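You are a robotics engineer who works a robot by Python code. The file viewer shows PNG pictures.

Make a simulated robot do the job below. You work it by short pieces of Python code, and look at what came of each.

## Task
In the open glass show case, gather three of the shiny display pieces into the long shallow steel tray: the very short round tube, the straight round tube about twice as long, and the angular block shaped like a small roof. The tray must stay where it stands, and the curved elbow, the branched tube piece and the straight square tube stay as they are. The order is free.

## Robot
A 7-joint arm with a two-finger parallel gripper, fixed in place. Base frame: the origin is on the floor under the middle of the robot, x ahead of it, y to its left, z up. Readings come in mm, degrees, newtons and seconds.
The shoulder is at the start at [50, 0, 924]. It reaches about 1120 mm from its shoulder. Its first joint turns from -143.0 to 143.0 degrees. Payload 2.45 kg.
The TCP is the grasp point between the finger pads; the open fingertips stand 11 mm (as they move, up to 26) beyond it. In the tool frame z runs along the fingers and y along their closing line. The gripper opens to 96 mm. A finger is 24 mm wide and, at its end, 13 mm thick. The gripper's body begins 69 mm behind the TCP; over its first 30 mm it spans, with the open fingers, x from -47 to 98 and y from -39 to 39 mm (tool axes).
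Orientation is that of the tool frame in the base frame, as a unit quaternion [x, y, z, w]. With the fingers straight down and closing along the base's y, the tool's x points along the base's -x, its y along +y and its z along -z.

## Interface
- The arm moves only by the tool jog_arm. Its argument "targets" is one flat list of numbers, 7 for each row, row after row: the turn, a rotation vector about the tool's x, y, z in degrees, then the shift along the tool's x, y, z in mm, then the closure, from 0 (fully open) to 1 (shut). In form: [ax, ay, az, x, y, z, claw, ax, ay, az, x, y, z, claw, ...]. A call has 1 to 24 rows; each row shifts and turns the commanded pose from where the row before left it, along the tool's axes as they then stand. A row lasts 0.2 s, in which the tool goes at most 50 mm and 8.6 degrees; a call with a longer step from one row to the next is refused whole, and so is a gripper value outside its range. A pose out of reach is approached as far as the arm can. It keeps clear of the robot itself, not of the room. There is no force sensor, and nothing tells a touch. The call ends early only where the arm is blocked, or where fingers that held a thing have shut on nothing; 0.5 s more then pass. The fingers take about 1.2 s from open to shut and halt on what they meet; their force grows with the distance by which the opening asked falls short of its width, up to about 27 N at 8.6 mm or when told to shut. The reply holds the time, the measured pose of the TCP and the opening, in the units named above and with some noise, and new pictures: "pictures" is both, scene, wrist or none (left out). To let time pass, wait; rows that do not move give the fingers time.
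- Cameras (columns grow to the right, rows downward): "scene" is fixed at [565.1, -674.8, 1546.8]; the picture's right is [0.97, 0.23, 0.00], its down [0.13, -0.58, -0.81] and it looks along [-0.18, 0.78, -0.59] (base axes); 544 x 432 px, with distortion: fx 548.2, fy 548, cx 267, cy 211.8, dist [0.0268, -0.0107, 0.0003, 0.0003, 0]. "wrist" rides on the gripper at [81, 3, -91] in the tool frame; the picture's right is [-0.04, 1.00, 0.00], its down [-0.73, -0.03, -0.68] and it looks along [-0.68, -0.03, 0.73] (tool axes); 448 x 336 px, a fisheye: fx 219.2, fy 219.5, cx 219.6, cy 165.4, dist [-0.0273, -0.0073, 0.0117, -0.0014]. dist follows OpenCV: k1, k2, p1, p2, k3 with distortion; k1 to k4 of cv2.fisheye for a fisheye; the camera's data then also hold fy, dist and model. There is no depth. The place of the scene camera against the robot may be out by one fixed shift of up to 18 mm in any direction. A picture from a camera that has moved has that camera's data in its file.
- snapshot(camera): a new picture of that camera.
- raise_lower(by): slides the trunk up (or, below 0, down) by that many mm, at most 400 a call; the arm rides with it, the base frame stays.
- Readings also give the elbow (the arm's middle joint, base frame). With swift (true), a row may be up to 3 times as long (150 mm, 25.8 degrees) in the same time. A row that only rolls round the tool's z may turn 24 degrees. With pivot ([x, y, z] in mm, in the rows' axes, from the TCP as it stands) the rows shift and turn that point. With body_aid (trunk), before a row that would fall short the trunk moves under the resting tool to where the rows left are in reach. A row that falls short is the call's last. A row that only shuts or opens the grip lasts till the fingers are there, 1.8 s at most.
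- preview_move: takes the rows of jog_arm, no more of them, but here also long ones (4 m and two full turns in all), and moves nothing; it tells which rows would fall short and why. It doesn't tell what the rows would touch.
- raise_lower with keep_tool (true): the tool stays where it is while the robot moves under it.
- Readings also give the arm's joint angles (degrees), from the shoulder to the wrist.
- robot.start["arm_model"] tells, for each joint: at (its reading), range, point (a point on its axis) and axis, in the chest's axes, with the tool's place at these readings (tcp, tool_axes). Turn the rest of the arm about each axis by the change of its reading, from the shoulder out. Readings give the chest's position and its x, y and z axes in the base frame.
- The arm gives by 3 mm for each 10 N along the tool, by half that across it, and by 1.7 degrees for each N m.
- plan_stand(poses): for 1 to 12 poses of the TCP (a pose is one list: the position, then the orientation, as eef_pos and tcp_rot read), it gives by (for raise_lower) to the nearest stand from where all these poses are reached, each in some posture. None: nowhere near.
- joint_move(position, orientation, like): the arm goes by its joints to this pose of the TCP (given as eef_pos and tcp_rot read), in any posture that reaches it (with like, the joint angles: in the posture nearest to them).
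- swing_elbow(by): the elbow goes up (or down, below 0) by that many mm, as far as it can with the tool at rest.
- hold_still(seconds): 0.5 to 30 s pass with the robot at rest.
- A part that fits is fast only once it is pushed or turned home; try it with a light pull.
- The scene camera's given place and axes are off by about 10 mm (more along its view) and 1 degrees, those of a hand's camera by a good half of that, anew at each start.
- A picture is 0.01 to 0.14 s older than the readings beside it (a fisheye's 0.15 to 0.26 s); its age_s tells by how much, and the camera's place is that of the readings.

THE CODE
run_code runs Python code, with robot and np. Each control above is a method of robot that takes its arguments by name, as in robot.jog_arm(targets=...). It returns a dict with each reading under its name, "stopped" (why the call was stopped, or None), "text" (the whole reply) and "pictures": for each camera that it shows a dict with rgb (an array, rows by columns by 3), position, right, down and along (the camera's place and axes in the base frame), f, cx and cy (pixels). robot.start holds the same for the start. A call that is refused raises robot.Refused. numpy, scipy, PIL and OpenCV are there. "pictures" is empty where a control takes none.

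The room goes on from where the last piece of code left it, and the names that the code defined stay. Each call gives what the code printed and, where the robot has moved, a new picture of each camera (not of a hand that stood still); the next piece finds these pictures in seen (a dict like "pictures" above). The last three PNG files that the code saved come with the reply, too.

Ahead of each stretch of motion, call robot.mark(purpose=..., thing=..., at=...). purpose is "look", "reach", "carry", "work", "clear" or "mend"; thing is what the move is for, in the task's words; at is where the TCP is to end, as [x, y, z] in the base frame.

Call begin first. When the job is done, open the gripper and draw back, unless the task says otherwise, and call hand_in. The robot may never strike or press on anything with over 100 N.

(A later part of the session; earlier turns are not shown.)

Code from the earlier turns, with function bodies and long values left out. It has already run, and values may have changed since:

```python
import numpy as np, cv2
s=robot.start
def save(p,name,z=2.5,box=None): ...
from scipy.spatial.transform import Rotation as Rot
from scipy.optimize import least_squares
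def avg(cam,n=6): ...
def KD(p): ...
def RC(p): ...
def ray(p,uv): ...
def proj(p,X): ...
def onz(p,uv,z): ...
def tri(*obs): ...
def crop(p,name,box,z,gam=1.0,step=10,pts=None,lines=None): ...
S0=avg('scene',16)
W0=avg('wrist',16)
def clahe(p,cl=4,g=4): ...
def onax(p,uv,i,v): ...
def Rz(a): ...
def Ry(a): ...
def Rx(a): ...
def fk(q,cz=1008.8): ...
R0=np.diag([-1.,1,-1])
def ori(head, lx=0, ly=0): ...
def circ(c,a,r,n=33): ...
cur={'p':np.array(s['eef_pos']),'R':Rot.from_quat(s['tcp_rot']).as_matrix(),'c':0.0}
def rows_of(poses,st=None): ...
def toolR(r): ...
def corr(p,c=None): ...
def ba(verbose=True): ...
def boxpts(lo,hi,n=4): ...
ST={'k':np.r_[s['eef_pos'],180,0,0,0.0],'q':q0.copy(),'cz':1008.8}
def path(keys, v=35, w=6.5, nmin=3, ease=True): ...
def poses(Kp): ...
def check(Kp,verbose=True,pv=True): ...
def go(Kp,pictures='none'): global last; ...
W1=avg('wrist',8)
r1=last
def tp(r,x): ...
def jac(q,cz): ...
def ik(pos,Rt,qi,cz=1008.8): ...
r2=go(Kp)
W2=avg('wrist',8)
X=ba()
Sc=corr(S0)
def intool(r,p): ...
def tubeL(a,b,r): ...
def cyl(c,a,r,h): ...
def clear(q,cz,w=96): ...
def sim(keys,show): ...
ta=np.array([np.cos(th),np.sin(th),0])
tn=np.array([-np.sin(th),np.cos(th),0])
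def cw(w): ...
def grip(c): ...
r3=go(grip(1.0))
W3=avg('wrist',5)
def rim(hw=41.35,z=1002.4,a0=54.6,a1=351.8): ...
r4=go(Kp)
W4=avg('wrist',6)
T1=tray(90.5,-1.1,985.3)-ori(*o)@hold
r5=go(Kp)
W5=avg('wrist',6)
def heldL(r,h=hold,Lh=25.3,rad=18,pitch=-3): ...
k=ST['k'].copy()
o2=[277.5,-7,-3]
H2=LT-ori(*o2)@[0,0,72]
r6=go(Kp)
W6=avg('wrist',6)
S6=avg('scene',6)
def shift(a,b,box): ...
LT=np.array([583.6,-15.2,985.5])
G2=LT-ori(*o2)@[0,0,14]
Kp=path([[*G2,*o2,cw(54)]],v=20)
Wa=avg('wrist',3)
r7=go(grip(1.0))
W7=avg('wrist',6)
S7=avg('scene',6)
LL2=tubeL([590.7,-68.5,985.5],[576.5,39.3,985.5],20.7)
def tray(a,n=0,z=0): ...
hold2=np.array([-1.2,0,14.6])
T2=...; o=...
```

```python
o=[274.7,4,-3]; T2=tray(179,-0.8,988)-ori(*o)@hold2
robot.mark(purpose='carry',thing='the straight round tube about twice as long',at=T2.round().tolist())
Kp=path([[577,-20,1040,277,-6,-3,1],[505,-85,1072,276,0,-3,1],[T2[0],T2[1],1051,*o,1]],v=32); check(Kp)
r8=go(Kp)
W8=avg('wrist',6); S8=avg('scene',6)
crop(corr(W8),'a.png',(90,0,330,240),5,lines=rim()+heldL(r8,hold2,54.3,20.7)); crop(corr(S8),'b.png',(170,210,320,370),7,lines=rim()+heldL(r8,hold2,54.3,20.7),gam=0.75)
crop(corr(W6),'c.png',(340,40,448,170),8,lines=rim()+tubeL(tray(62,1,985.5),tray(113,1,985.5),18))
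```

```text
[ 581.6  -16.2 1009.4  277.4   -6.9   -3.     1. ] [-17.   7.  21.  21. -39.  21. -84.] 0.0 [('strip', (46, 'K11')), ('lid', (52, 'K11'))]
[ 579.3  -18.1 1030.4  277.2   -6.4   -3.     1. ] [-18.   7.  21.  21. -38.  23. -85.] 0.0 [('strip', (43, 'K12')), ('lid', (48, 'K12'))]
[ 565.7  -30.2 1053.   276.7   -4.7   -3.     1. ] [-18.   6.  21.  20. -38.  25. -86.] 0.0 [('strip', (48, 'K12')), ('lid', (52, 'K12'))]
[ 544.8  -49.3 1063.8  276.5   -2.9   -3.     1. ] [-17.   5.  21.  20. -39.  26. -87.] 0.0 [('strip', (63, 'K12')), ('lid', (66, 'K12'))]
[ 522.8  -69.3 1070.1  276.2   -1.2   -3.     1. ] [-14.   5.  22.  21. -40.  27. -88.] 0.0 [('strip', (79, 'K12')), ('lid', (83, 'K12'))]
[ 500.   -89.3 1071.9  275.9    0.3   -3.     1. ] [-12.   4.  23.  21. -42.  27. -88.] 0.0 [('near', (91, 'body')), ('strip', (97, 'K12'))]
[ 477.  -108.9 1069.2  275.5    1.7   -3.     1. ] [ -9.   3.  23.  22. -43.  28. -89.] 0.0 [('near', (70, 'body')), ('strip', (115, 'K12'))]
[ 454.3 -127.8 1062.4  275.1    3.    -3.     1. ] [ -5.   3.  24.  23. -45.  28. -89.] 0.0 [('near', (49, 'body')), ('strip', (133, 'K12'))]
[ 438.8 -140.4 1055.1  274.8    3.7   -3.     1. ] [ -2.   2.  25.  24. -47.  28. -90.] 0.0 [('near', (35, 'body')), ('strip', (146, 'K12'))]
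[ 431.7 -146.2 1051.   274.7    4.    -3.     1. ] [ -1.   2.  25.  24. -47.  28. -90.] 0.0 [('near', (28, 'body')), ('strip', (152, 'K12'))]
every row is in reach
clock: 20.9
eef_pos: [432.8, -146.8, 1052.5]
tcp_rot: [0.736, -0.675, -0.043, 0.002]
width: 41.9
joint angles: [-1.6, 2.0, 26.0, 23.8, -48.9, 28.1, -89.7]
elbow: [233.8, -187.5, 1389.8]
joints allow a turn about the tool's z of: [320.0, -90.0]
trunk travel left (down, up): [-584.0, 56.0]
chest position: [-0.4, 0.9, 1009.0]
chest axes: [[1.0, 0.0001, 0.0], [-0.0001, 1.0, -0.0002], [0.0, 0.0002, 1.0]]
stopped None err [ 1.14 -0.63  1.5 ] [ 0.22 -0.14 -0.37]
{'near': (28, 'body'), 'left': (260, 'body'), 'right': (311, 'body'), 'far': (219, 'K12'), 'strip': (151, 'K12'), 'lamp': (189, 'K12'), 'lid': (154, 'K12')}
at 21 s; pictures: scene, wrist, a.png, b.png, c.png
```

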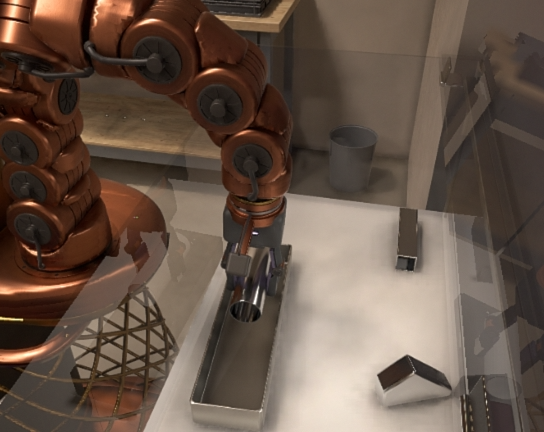

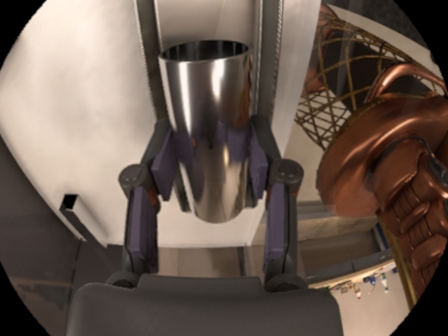

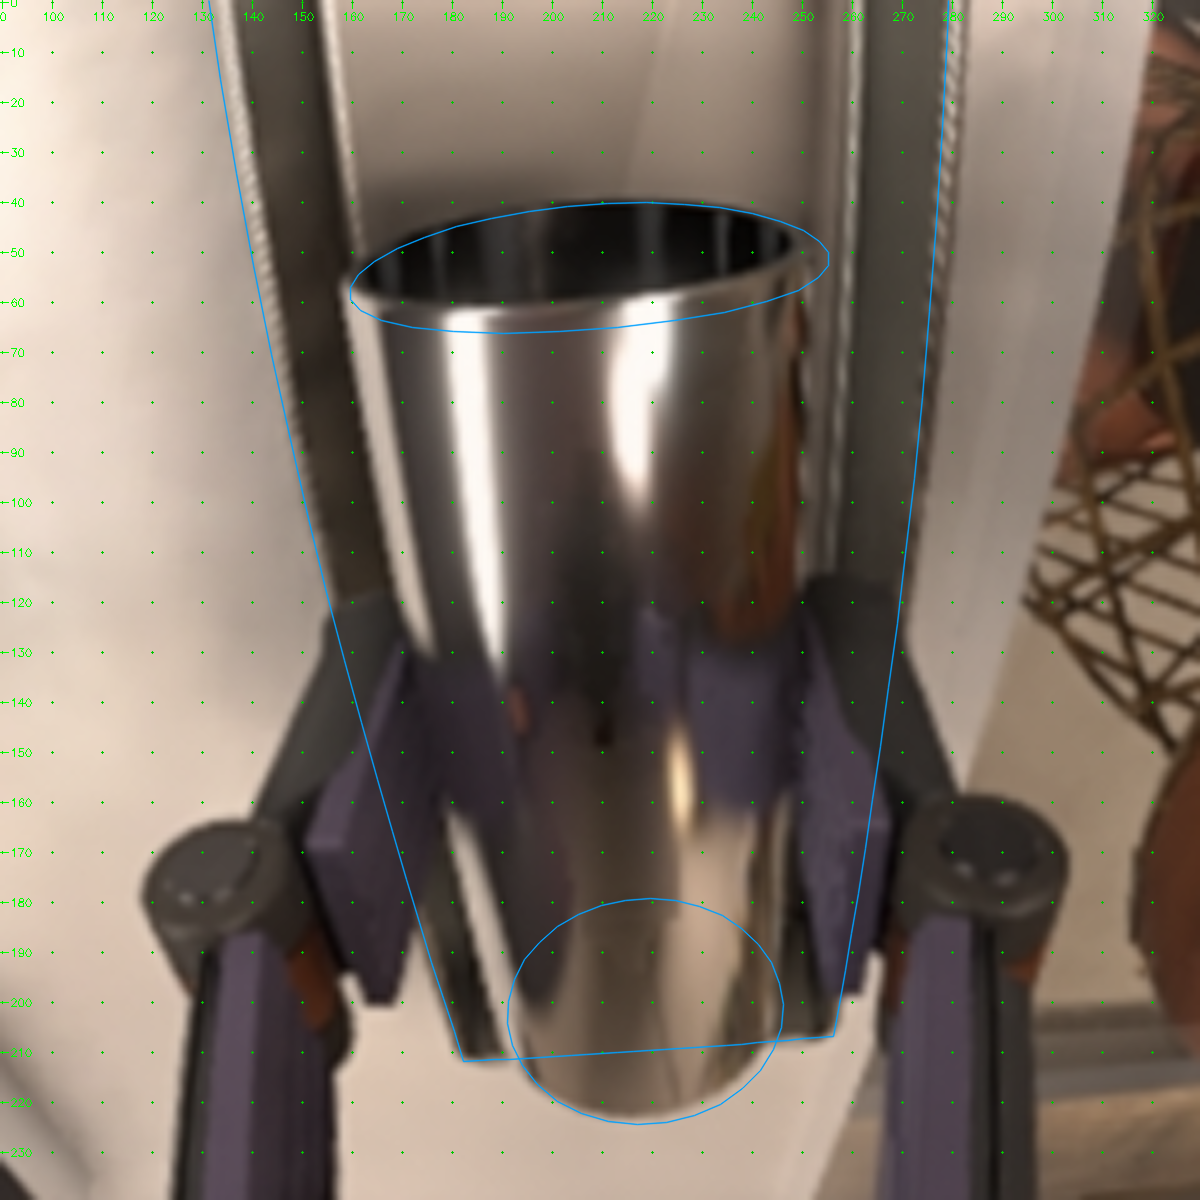

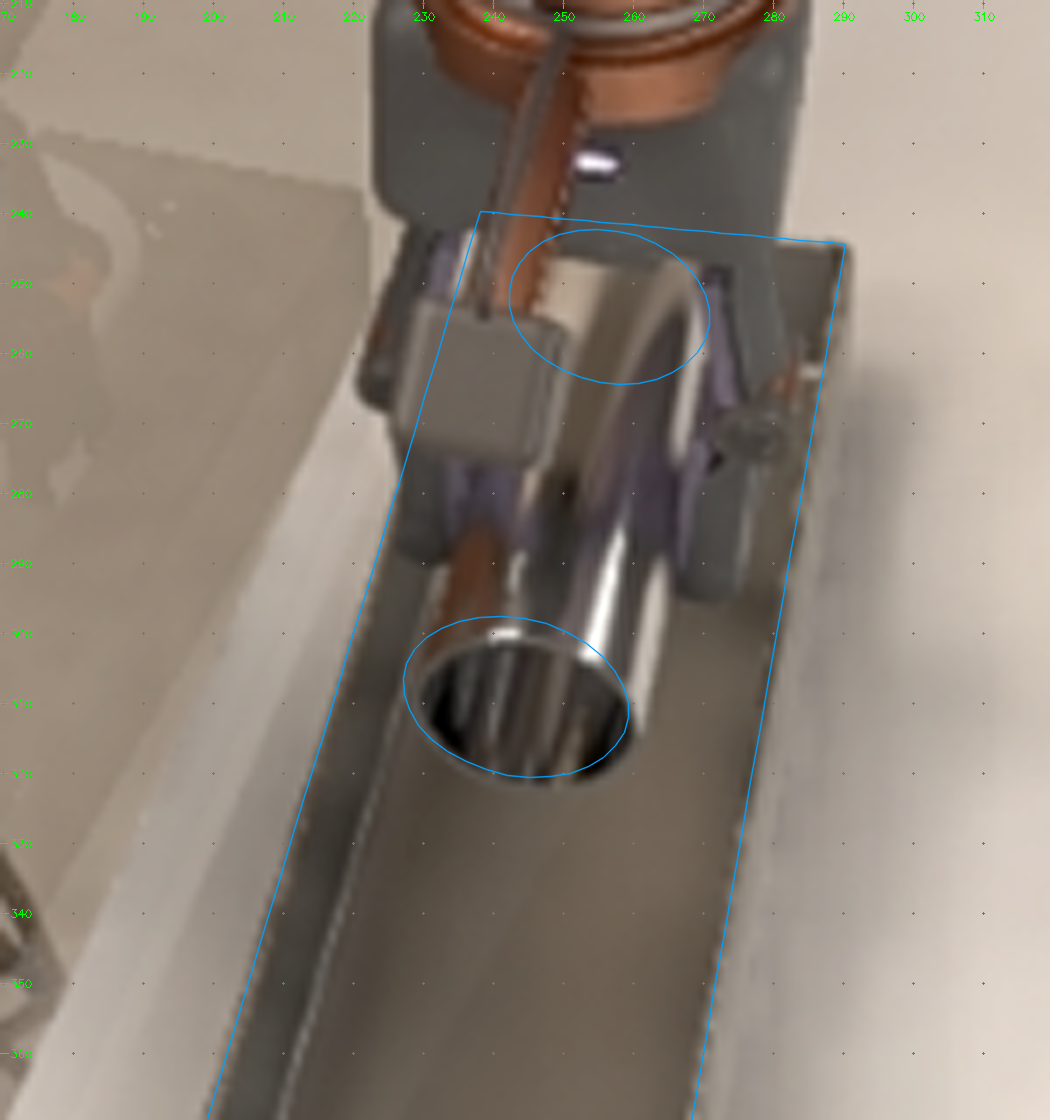

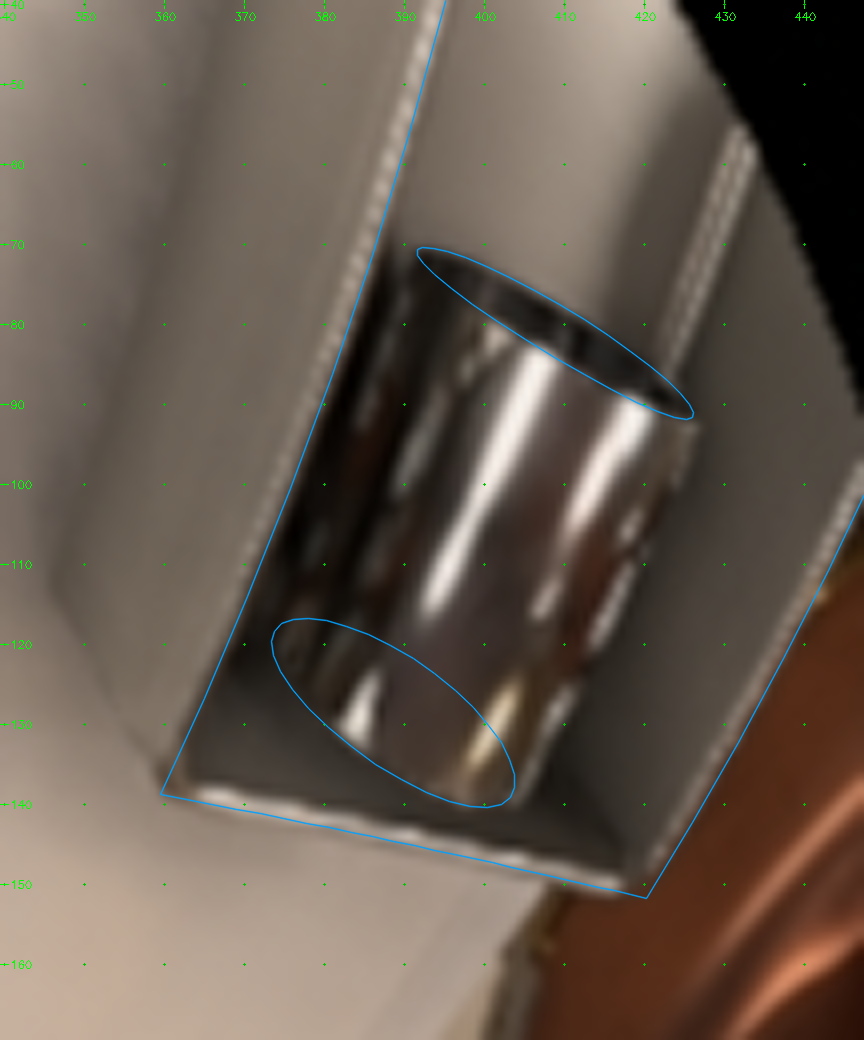

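```python
CO=np.array([81,3.9,-92.5]); RCT=Rot.from_matrix([toolR(r).T@RC(W) for r,W in((s,W0),(r1,W1),(r2,W2),(r3,W3),(r4,W4),(r5,W5),(r6,W6),(r7,W7),(r8,W8))]).mean().as_matrix()
def hand(W):
    R=Rot.from_matrix(RC(W)@RCT.T); return {'eef_pos':W['position']-R.as_matrix()@CO,'tcp_rot':R.as_quat()}
def tc(X):
    X=np.array(X); a=X@ta; return np.array([a,(X-tray(a))@tn,X[2]]).round(1)
def prof(W,v,u0,u1): return W['rgb'][v-1:v+2,u0:u1].mean((0,2)).round().astype(int).tolist()
h=hand(W8); Wc8=corr(W8); Wt=intool(h,Wc8); print('tcp',tc(h['eef_pos']),'cmd',tc(cur['p']))
for v,a,b in((10,131,143),(10,273,286),(60,139,150),(60,271,283),(100,147,157),(100,268,279)): print(v,a,prof(W8,v,a,b))
for uv in((136.3,10),(279.8,10),(143.7,60),(276.5,60),(151.6,100),(273,100)): print(uv,tc(onz(Wc8,uv,1002.4)))
for uv in((154.3,126),(269.5,122),(141,161),(281,157),(118,178),(303.3,173)):
    x=onax(Wt,uv,0,12); print(uv,x,tc(tp(h,x)))
print('near end',tc(tri((corr(S8),(244.7,310.6)),(Wc8,(205,50.7)))[0]))
```

```text
tcp [ 180.6    2.3 1051.4] cmd [ 181.     0.1 1051. ]
10 131 [169, 167, 166, 176, 199, 193, 140, 85, 74, 76, 76, 75]
10 273 [83, 82, 83, 84, 82, 104, 146, 158, 169, 126, 146, 172, 175]
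60 139 [161, 163, 163, 159, 161, 147, 105, 60, 46, 47, 47]
60 271 [66, 66, 66, 70, 74, 71, 65, 72, 94, 115, 120, 121]
100 147 [148, 147, 142, 129, 113, 89, 64, 50, 46, 45]
100 268 [57, 58, 61, 66, 75, 82, 93, 119, 127, 127, 128]
(136.3, 10) [ 255.7   39.3 1002.4]
(279.8, 10) [ 250.2  -42.  1002.4]
(143.7, 60) [ 222.7   40.1 1002.4]
(276.5, 60) [ 216.9  -41.9 1002.4]
(151.6, 100) [ 193.2   40.6 1002.4]
(273, 100) [ 186.9  -42.2 1002.4]
(154.3, 126) [ 12.  -32.5  17.5] [ 191.4   33.7 1031.3]
(269.5, 122) [12.  32.3 17.2] [ 191.8  -31.  1035.5]
(141, 161) [ 12.  -31.8 -12.4] [ 193.2   34.8 1061.1]
(281, 157) [ 12.   32.4 -12.5] [ 193.6  -29.3 1065.1]
(118, 178) [ 12.  -40.3 -23.3] [ 193.8   44.  1071.5]
(303.3, 173) [ 12.   40.2 -23. ] [ 194.3  -36.4 1076. ]
near end [ 232.8    1.9 1033.9]
at 21 s; pictures: none, as the robot has not moved
```

```python
T2b=T2-2.6*tn-1.0*ta; T2b[2]=1001.8
Kp=path([[T2b[0],T2b[1],1028,*o,1],[*T2b,*o,1]],v=14); check(Kp[-1:],pv=False)
r9=go(Kp)
W9=avg('wrist',6); S9=avg('scene',6)
h=hand(W9); print('tcp',tc(h['eef_pos']),'cmd',tc(cur['p']),'pick z',hand(W7)['eef_pos'],'short',hand(W3)['eef_pos'],tc(hand(W5)['eef_pos']))
crop(corr(W9),'a.png',(80,0,340,240),5,lines=rim()); crop(corr(S9),'b.png',(190,230,310,370),8,gam=0.7)
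print('tray',shift(S6,S9,(180,385,275,432)))
```

```text
[ 429.  -145.4 1001.8  274.7    4.    -3.     1. ] [  3.   3.  26.  26. -51.  25. -87.] 0.0 [('near', (13, 'K10')), ('strip', (156, 'K11'))]
clock: 22.4
eef_pos: [430.5, -143.8, 1004.6]
tcp_rot: [0.734, -0.678, -0.041, 0.004]
width: 41.9
joint angles: [3.0, 3.3, 25.8, 26.0, -50.8, 25.1, -87.2]
elbow: [244.4, -188.8, 1368.1]
joints allow a turn about the tool's z of: [320.0, -90.0]
trunk travel left (down, up): [-584.0, 56.0]
chest position: [-0.5, 1.1, 1009.2]
chest axes: [[1.0, 0.0, 0.0001], [0.0, 1.0, -0.0003], [-0.0001, 0.0003, 1.0]]
stopped None err [1.52 1.58 2.8 ] [0.22 0.17 0.05]
{'near': (14, 'K10'), 'left': (258, 'body'), 'right': (314, 'body'), 'far': (221, 'K11'), 'strip': (156, 'K11'), 'lamp': (191, 'K11'), 'lid': (160, 'K11')}
tcp [ 179.1   -1.4 1004.5] cmd [ 180.    -2.5 1001.8] pick z [ 583.35  -15.22 1000.93] short [512.66  80.24 997.77] [  89.2   -0.6 1003.5]
tray (0.996, array([0.12, 0.02], dtype=float32))
at 22 s; pictures: scene, wrist, a.png, b.png
```

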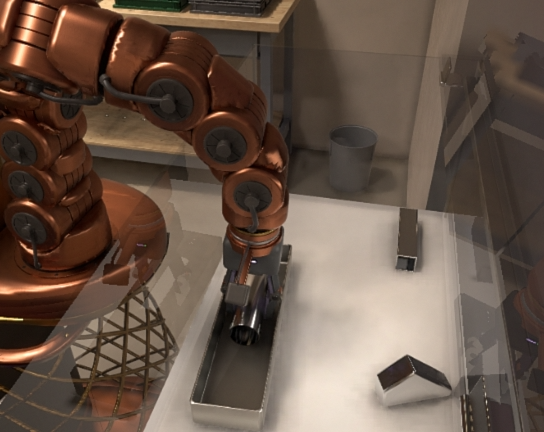

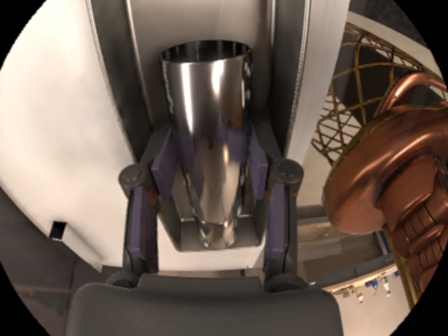

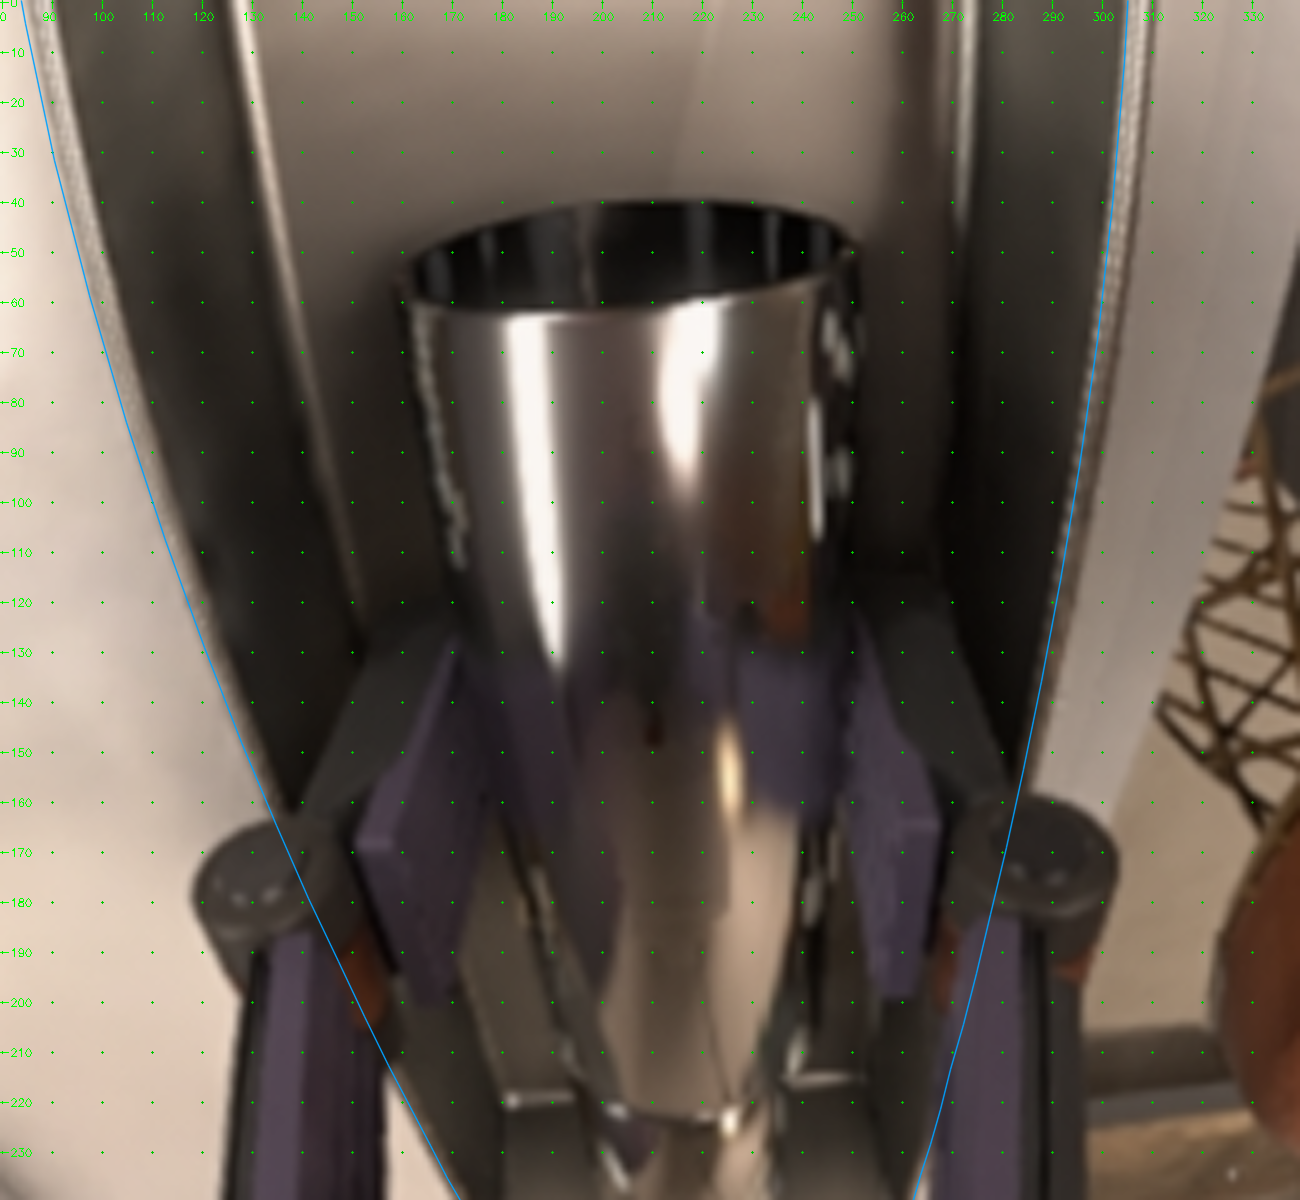

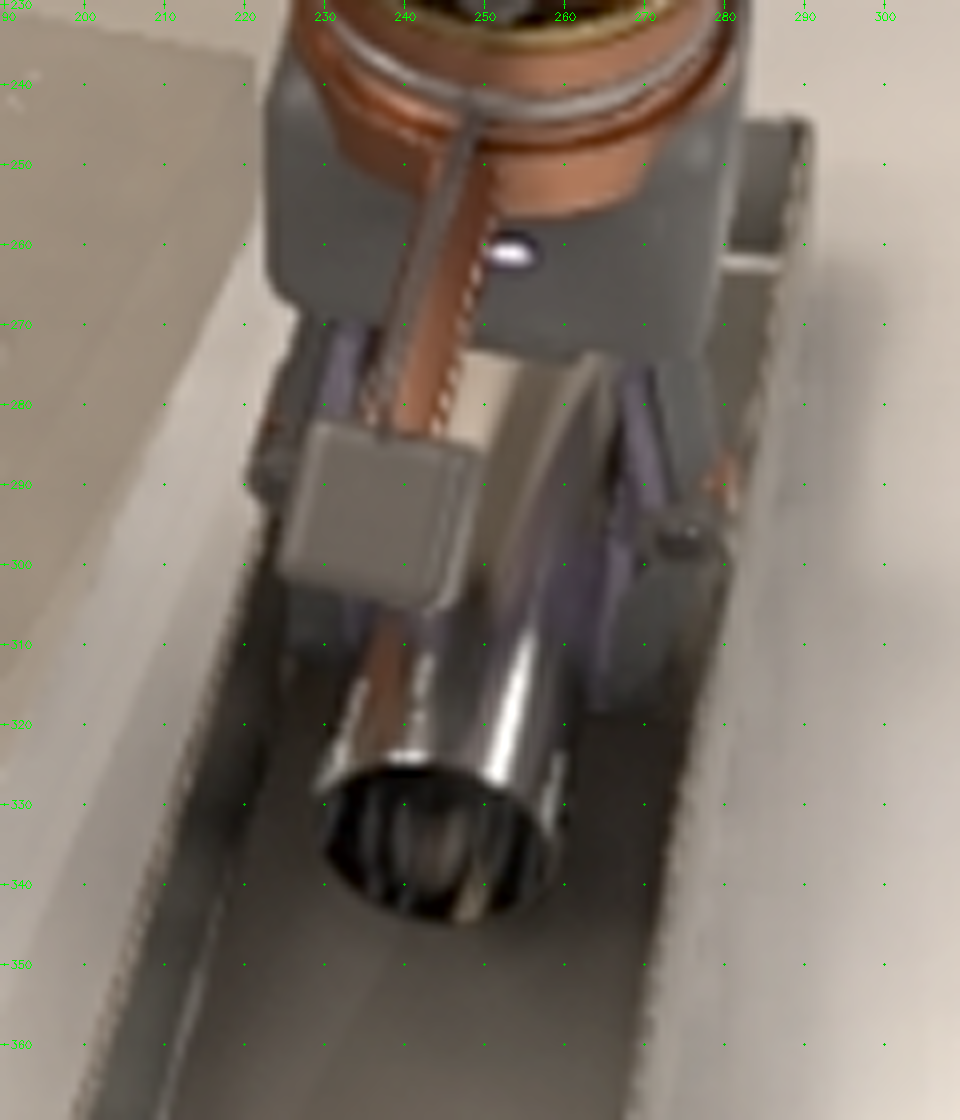

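```python
robot.mark(purpose='clear',thing='the straight round tube about twice as long',at=[T2b[0],T2b[1],1050])
r10=go(grip(cw(45.0)))
W10=avg('wrist',6); S10=avg('scene',6)
crop(corr(W10),'a.png',(80,0,340,240),5,gam=0.7)
print('tray',shift(S9,S10,(180,385,275,432)),shift(S9,S10,(282,236,298,280)),shift(W9,W10,(290,0,320,90)))
RB={'c':X['eave c'],'d':X['eave d'],'a':X['eave a'],'b':X['eave b']}
ra=(RB['a']+RB['b']-RB['c']-RB['d']); ra[2]=0; ra/=np.linalg.norm(ra); rh=np.degrees(np.arctan2(ra[1],ra[0])); r0=(RB['c']+RB['d'])/2*[1,1,0]; print(rh,r0)
def lean(head,pitch,roll=0):
    # hand whose top leans by pitch toward its own x, and by roll toward its -y; gives heading, lean x, lean y
    R=Rz(head)@Rx(-roll)@Ry(pitch)@Rz(-180)@R0
    r=least_squares(lambda x:Rot.from_matrix(ori(*x).T@R).as_rotvec(),[head,0,0]); return list(r.x)
for pitch in(12,15,18):
    o3=lean(180+rh,pitch); G3=r0+ra*39+[0,0,995]-ori(*o3)@[0,0,10]; H3=G3-ori(*o3)@[0,0,62]; print(np.round(o3,1),G3)
    ks=[[T2b[0],T2b[1],1050,*o,.53],[520,-200,1085,240,-4,-4,.5],[*H3,*o3,.45],[*G3,*o3,.45]]
    sim(ks,pitch)
    for roll in(0,3,6):
        o4=lean(274.7,pitch,roll); T3=tray(296,-1,998)-ori(*o4)@[0,0,10]
        sim(ks+[[*H3,*o3,.75],[520,-255,1075,240,-6,-pitch*.8,.75],[T3[0],T3[1],1060,*o4,.75],[*T3,*o4,.7]],('   roll',roll,np.round(o4,1)))
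```

```text
clock: 23.0
eef_pos: [432.0, -144.2, 1001.8]
tcp_rot: [0.734, -0.678, -0.043, 0.003]
width: 45.4
joint angles: [3.2, 3.4, 25.9, 26.0, -50.9, 25.0, -87.3]
elbow: [247.5, -190.4, 1364.4]
joints allow a turn about the tool's z of: [320.0, -90.0]
trunk travel left (down, up): [-584.0, 56.0]
chest position: [-0.4, 0.9, 1009.0]
chest axes: [[1.0, 0.0, 0.0], [0.0, 1.0, -0.0001], [0.0, 0.0001, 1.0]]
stopped None err [3.02 1.18 0.  ] [ 0.15 -0.08  0.05]
{'near': (12, 'K10'), 'left': (259, 'body'), 'right': (313, 'body'), 'far': (220, 'K12'), 'strip': (156, 'K11'), 'lamp': (191, 'K11'), 'lid': (160, 'K11')}
tray (1.0, array([-0.01, -0.  ], dtype=float32)) (0.998, array([ 0.03, -0.02], dtype=float32)) (0.996, array([3.04, 2.71], dtype=float32))
23.13333323051692 [ 615.24 -237.09    0.  ]
[202.7 -11.1  -4.7] [ 649.19 -222.58 1004.78]
12 [-13.  13.  26.  10. -28.  26. -47.] 0.0 end (3, 'strip', 'K11') worst (0, 'lid', 'L12', [645.0, -226.0, 1040.0])
('   roll', 0, array([274.8,   1. , -12. ])) [   4.    6.   31.   18.  -48.   29. -115.] 0.0 end (6, 'near', 'K10') worst (0, 'lid', 'L12', [645.0, -225.0, 1039.0])
('   roll', 3, array([274.8,   4. , -11.7])) [   2.    6.   30.   18.  -47.   30. -115.] 0.0 end (16, 'near', 'K10') worst (0, 'lid', 'L12', [644.0, -225.0, 1041.0])
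('   roll', 6, array([274.8,   7. , -11.5])) [   1.    7.   30.   17.  -46.   31. -116.] 0.0 end (26, 'near', 'K10') worst (0, 'lid', 'K12', [644.0, -225.0, 1044.0])
[202.4 -13.8  -5.8] [ 648.72 -222.78 1004.66]
15 [-12.  13.  27.  12. -29.  24. -47.] 0.0 end (5, 'near', 'L8') worst (1, 'strip', 'L12', [643.0, -227.0, 1040.0])
('   roll', 0, array([274.9,   1.3, -14.9])) [   3.    6.   32.   17.  -46.   30. -118.] 0.0 end (5, 'near', 'K10') worst (1, 'strip', 'L12', [643.0, -226.0, 1040.0])
('   roll', 3, array([274.9,   4.2, -14.7])) [   2.    7.   31.   16.  -45.   31. -118.] 0.0 end (14, 'near', 'K10') worst (2, 'strip', 'L12', [642.0, -226.0, 1042.0])
('   roll', 6, array([274.8,   7.2, -14.5])) [   0.    8.   30.   16.  -43.   32. -118.] 0.0 end (24, 'near', 'K10') worst (3, 'strip', 'L12', [645.0, -224.0, 1027.0])
[202.1 -16.6  -7. ] [ 648.26 -222.98 1004.51]
18 [-11.  12.  28.  13. -29.  23. -47.] 0.0 end (3, 'near', 'L8') worst (3, 'near', 'L8', [648.0, -223.0, 1005.0])
('   roll', 0, array([274.9,   1.5, -17.9])) [   2.    6.   32.   16.  -44.   31. -121.] 0.0 end (4, 'near', 'K10') worst (4, 'near', 'K10', [440.0, -264.0, 1008.0])
('   roll', 3, array([274.9,   4.5, -17.7])) [   1.    7.   31.   15.  -42.   32. -121.] 0.0 end (13, 'near', 'K10') worst (11, 'near', 'L8', [646.0, -225.0, 1018.0])
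('   roll', 6, array([274.9,   7.5, -17.4])) [  -0.    8.   30.   14.  -41.   33. -121.] 0.0 end (21, 'near', 'L10') worst (9, 'near', 'L8', [646.0, -224.0, 1015.0])
at 23 s; pictures: scene, wrist, a.png
```

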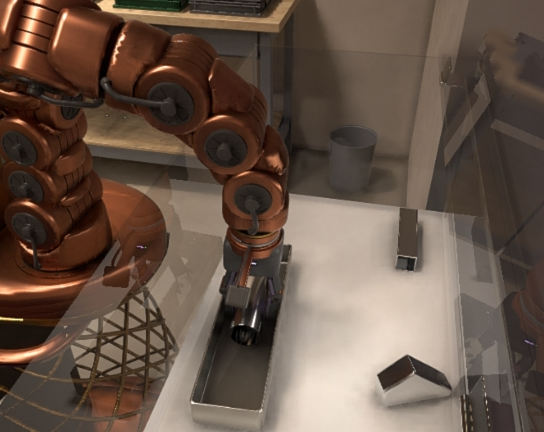

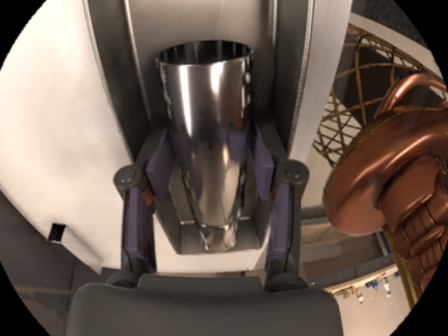

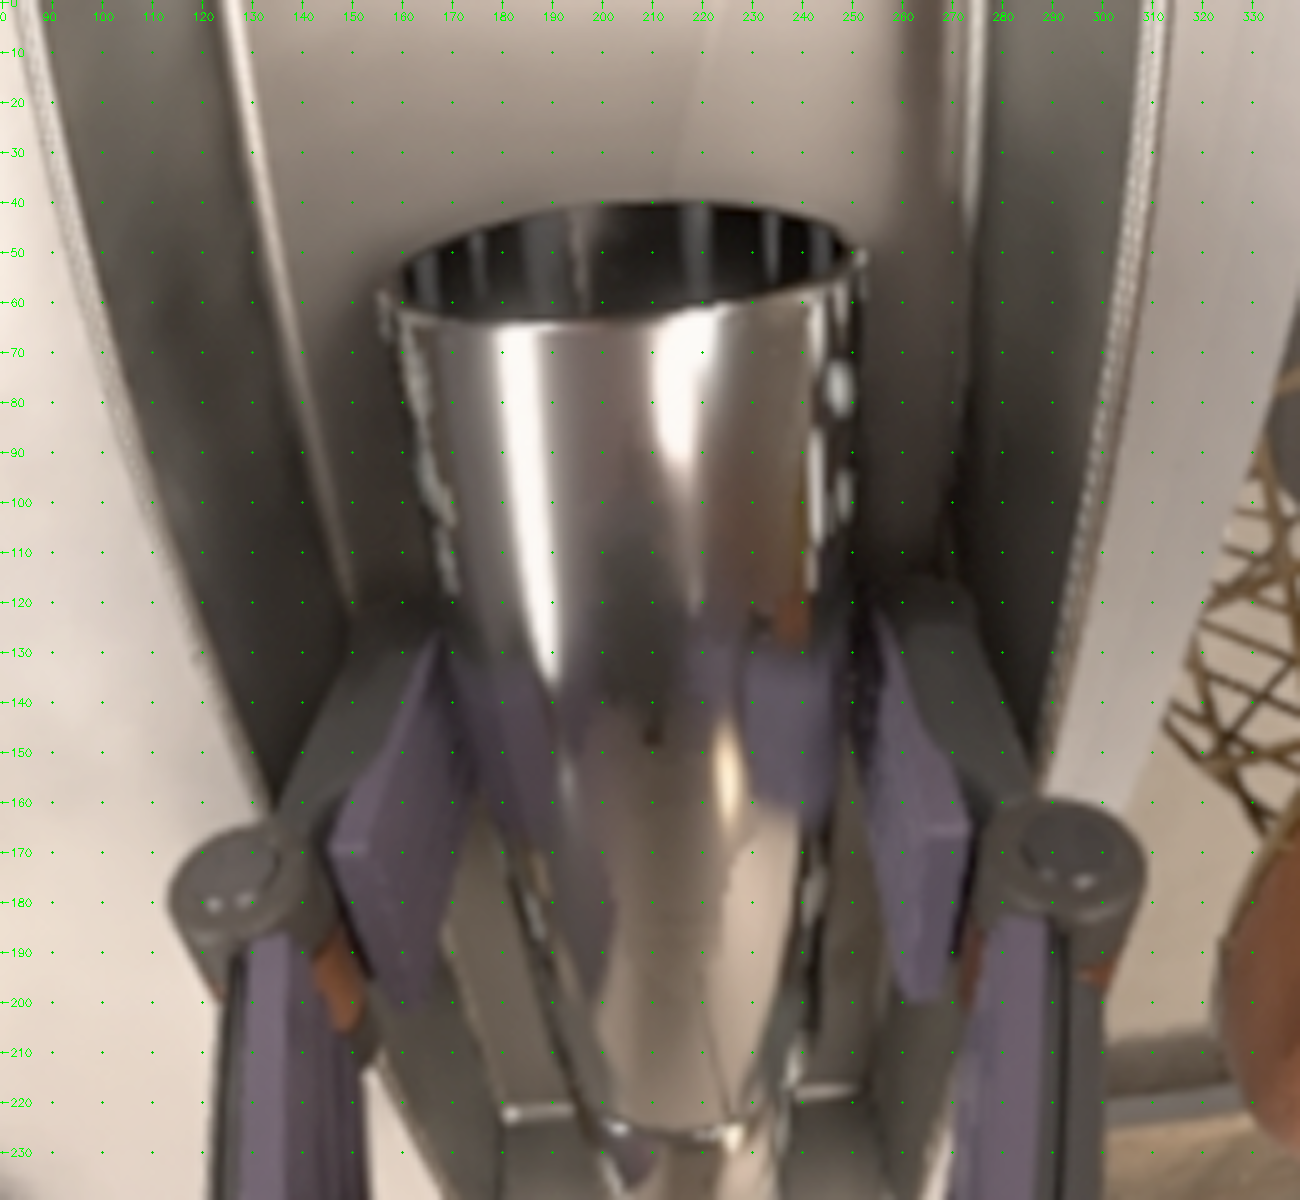

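```python
import copy
ST0=copy.deepcopy(ST)
def swing(q,cz,j3):
    p,R,_,_=fk(q,cz)
    def f(x):
        pp,RR,_,_=fk(x,cz); return np.r_[pp-p,Rot.from_matrix(R.T@RR).as_rotvec()*300,(x[2]-j3)]
    return least_squares(f,q).x
for j3 in(None,15,5):
    ST.update(copy.deepcopy(ST0)); ST['cz']+=53; ST['k'][2]+=53
    if j3 is not None: ST['q']=swing(ST['q'],ST['cz'],j3)
    print('j3',j3,ST['q'],fk(ST['q'],ST['cz'])[2][8])
    for pitch in(17,20,23):
        o3=lean(180+rh,pitch); G3=r0+ra*38+[0,0,996]-ori(*o3)@[0,0,10]; H3=G3-ori(*o3)@[0,0,58]
        ks=[[520,-200,1085,240,-6,-5,.5],[*H3,*o3,.45],[*G3,*o3,.45]]
        sim(ks,pitch)
        for roll in((1,4) if pitch==20 else ()):
            o4=lean(274.7,pitch,roll); T3=tray(296,-1,1000)-ori(*o4)@[0,0,10]
            sim(ks+[[*H3,*o3,.75],[520,-255,1075,240,-8,-pitch*.8,.75],[T3[0],T3[1],1060,*o4,.75],[*T3,*o4,.7]],('   roll',roll))
ST.update(copy.deepcopy(ST0))
```

```text
j3 None [  3.2   3.4  25.9  26.  -50.9  25.  -87.3] [ 247.09 -190.28 1419.37]
17 [ -9.  13.  28.  14. -29.  21. -48.] 0.0 end (16, 'strip', 'L12') worst (10, 'strip', 'L12', [641.0, -228.0, 1039.0])
20 [ -8.  12.  29.  15. -29.  19. -48.] 0.0 end (24, 'far', 'body') worst (22, 'strip', 'L12', [644.0, -225.0, 1016.0])
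('   roll', 1) [   2.    8.   34.   16.  -44.   29. -123.] 0.0 end (10, 'near', 'L11') worst (10, 'near', 'L11', [440.0, -264.0, 1009.0])
('   roll', 4) [   1.    9.   33.   15.  -42.   30. -123.] 0.0 end (21, 'near', 'K10') worst (21, 'near', 'K10', [441.0, -264.0, 1009.0])
23 [ -7.  12.  30.  16. -30.  18. -49.] 0.0 end (25, 'far', 'fing') worst (25, 'far', 'fing', [647.0, -224.0, 1005.0])
j3 15 [ 11.42   4.74  15.    26.9  -30.41  21.66 -97.54] [ 264.93 -155.31 1449.26]
17 [ 10.  14.  14.  17.  -9.  18. -51.] 0.0 end (15, 'strip', 'L12') worst (9, 'strip', 'L12', [641.0, -228.0, 1039.0])
20 [ 10.  14.  16.  18.  -9.  17. -52.] 0.0 end (24, 'far', 'body') worst (20, 'strip', 'L12', [639.0, -229.0, 1039.0])
('   roll', 1) [  15.   10.   25.   19.  -28.   27. -126.] 0.0 end (12, 'near', 'L11') worst (12, 'near', 'L11', [440.0, -264.0, 1009.0])
('   roll', 4) [  14.   11.   24.   18.  -27.   28. -125.] 0.0 end (25, 'near', 'L11') worst (19, 'strip', 'L12', [642.0, -227.0, 1027.0])
23 [ 10.  13.  17.  19.  -8.  16. -54.] 0.0 end (25, 'far', 'fing') worst (25, 'far', 'fing', [647.0, -224.0, 1005.0])
j3 5 [  18.41    5.28    5.     27.26   -9.41   20.06 -110.26] [ 282.25 -116.54 1463.26]
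17 [ 24.  14.   2.  18.  13.  18. -57.] 0.0 end (13, 'strip', 'L12') worst (7, 'strip', 'L12', [641.0, -228.0, 1039.0])
20 [ 23.  14.   4.  19.  13.  16. -60.] 0.0 end (23, 'strip', 'L12') worst (18, 'strip', 'L12', [639.0, -229.0, 1039.0])
('   roll', 1) [  28.   11.   14.   21.  -11.   25. -132.] 0.0 end (15, 'near', 'L11') worst (15, 'near', 'L11', [440.0, -264.0, 1009.0])
('   roll', 4) [  27.   12.   13.   20.  -10.   26. -131.] 0.0 end (27, 'near', 'L11') worst (17, 'strip', 'L12', [642.0, -227.0, 1027.0])
23 [ 22.  14.   6.  20.  14.  15. -63.] 0.0 end (25, 'far', 'fing') worst (25, 'far', 'fing', [647.0, -224.0, 1005.0])
at 23 s; pictures: none, as the robot has not moved
```

```python
r=robot.raise_lower(by=53); print(r['text'])
dz=r['chest position'][2]-1008.9
cur['p']=cur['p']+[0,0,dz]; ST['k'][2]+=dz; ST.update(q=np.array(r['joint angles']),cz=r['chest position'][2])
assert r['stopped'] is None and dz>45
PITCH=22
o3=lean(180+rh,PITCH); G3=r0+ra*38+[0,0,996]-ori(*o3)@[0,0,10]; H3=G3-ori(*o3)@[0,0,68]; print(G3,H3)
robot.mark(purpose='reach',thing='the angular block shaped like a small roof',at=G3.round().tolist())
Kp=path([[510,-200,1088,236,-9,-6,cw(50)],[*H3,*o3,cw(54)]],v=32,w=7.4); check(Kp)
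```

```text
clock: 24.2
eef_pos: [430.6, -144.8, 1054.5]
tcp_rot: [0.734, -0.678, -0.043, 0.003]
width: 45.4
joint angles: [2.8, 3.3, 26.4, 26.0, -51.8, 25.1, -87.0]
elbow: [245.3, -192.2, 1416.5]
trunk travel left (down, up): [-637.0, 3.0]
chest position: [-0.3, 2.1, 1063.5]
chest axes: [[1.0, 0.0, 0.0001], [0.0, 1.0, -0.0002], [-0.0001, 0.0002, 1.0]]
[ 646.73 -223.63 1005.27] [ 623.31 -233.64 1068.32]
[ 432.2 -148.9 1059.7  272.5    3.3   -3.2    0.5] [  3.   3.  26.  26. -51.  25. -86.] 0.0 [('near', (29, 'body')), ('strip', (154, 'K12'))]
[ 439.8 -156.3 1066.2  267.9    1.7   -3.5    0.5] [  3.   3.  26.  25. -51.  25. -83.] 0.0 [('near', (35, 'body')), ('strip', (152, 'K12'))]
[ 451.9 -166.4 1074.   261.3   -0.5   -4.1    0.5] [  4.   3.  26.  25. -49.  25. -79.] 0.0 [('near', (39, 'body')), ('strip', (148, 'K12'))]
[ 465.5 -176.  1080.3  254.7   -2.7   -4.6    0.5] [  4.   4.  26.  24. -48.  24. -76.] 0.0 [('near', (44, 'body')), ('strip', (134, 'body'))]
[ 480.3 -185.  1084.7  248.1   -5.    -5.1    0.5] [  4.   4.  26.  23. -46.  24. -72.] 0.0 [('near', (45, 'body')), ('strip', (120, 'body'))]
[ 496.1 -193.5 1087.3  241.5   -7.2   -5.6    0.5] [  3.   4.  26.  22. -45.  24. -68.] 0.0 [('near', (47, 'body')), ('strip', (106, 'body'))]
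[ 512.9 -201.3 1088.   234.9   -9.4   -6.1    0.5] [  3.   5.  26.  22. -43.  23. -64.] 0.0 [('near', (52, 'body')), ('strip', (92, 'body'))]
[ 531.3 -208.6 1087.1  228.3  -11.6   -6.6    0.5] [  2.   6.  26.  21. -42.  22. -60.] 0.0 [('near', (59, 'body')), ('strip', (78, 'body'))]
[ 551.8 -215.6 1084.9  221.7  -13.8   -7.1    0.5] [  1.   6.  26.  20. -40.  22. -56.] 0.0 [('strip', (64, 'body')), ('near', (70, 'body'))]
[ 573.9 -222.1 1081.1  215.   -16.    -7.5    0.4] [ -0.   7.  27.  19. -37.  22. -53.] 0.0 [('strip', (51, 'body')), ('lid', (61, 'body'))]
[ 597.6 -228.  1075.7  208.4  -18.1   -8.     0.4] [ -2.   8.  27.  17. -35.  21. -50.] 0.0 [('strip', (44, 'body')), ('lid', (56, 'body'))]
[ 614.9 -231.9 1070.9  203.8  -19.7   -8.3    0.4] [ -4.   9.  28.  16. -33.  21. -48.] 0.0 [('strip', (42, 'K12')), ('lid', (48, 'K12'))]
[ 623.3 -233.6 1068.3  201.6  -20.4   -8.5    0.4] [ -5.  10.  28.  16. -32.  21. -47.] 0.0 [('strip', (37, 'K12')), ('lamp', (44, 'body'))]
every row is in reach
at 24 s; pictures: scene, wrist
```

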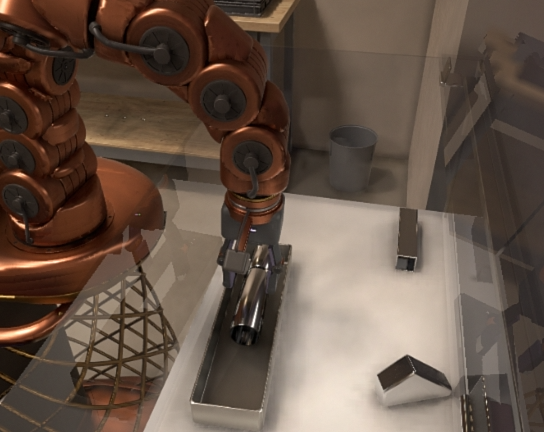

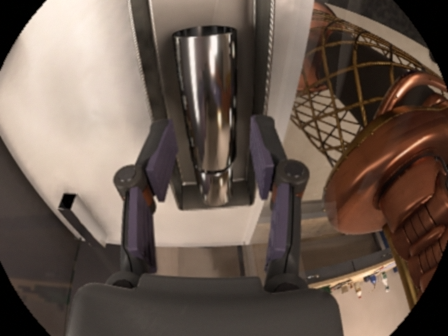

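```python
W11=avg('wrist',6); S11=avg('scene',6)
print('tray',shift(S6,S11,(180,385,275,432)),shift(S6,S11,(282,236,298,280)))
cur['p']=cur['p']-[0,0,1.5]; ST['k'][2]-=1.5
Kp=path([[510,-200,1088,236,-9,-6,cw(50)],[*H3,*o3,cw(54)]],v=32,w=7.4)
r12=go(Kp)
W12=avg('wrist',8); S12=avg('scene',8)
def roofL(r0,head,z0=964.5,T=25.5,prof=((0,0),(0,28.5),(34,58),(88.7,10.8),(88.7,0),(0,0)),M=None):
    a=Rz(head)[:,0]; n=Rz(head)[:,1]; L=[]
    sides=[np.array([r0+a*x+n*sg*T/2+[0,0,z0+z] for x,z in prof]) for sg in(-1,1)]
    if M: sides=[np.array([M(p) for p in S]) for S in sides]
    for S in sides: L+=[np.linspace(S[i],S[i+1],8) for i in range(len(S)-1)]
    return L+[np.linspace(p,q,5) for p,q in zip(*sides)]
print(hand(W12)['eef_pos']-cur['p'])
crop(corr(W12),'a.png',(120,40,310,200),7,lines=roofL(r0,rh)); crop(corr(S12),'b.png',(340,290,490,432),8,lines=roofL(r0,rh))
crop(corr(W11),'c.png',(110,0,310,230),5,lines=rim()+tubeL(tray(124,0,988),tray(232.7,0,988),20.7))
```

```text
tray (0.998, array([0.11, 0.01], dtype=float32)) (0.96, array([-0.41, -0.14], dtype=float32))
clock: 27.4
eef_pos: [623.7, -232.4, 1070.6]
tcp_rot: [-0.2, 0.961, 0.038, 0.187]
width: 52.5
joint angles: [-4.2, 9.7, 27.3, 15.7, -30.4, 20.8, -47.2]
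elbow: [326.3, -208.3, 1385.5]
joints allow a turn about the tool's z of: [230.0, -120.0]
trunk travel left (down, up): [-637.0, 3.0]
chest position: [-0.2, 2.1, 1063.5]
chest axes: [[1.0, 0.0, 0.0], [0.0, 1.0, -0.0001], [0.0, 0.0001, 1.0]]
stopped None err [0.39 1.24 2.28] [-0.04 -0.   -0.37]
{'near': (73, 'K8'), 'left': (253, 'L5'), 'right': (249, 'L12'), 'far': (47, 'fing'), 'strip': (35, 'K12'), 'lamp': (42, 'body'), 'lid': (42, 'K12')}
[ 0.66 -0.04  1.98]
at 27 s; pictures: scene, wrist, a.png, b.png, c.png
```

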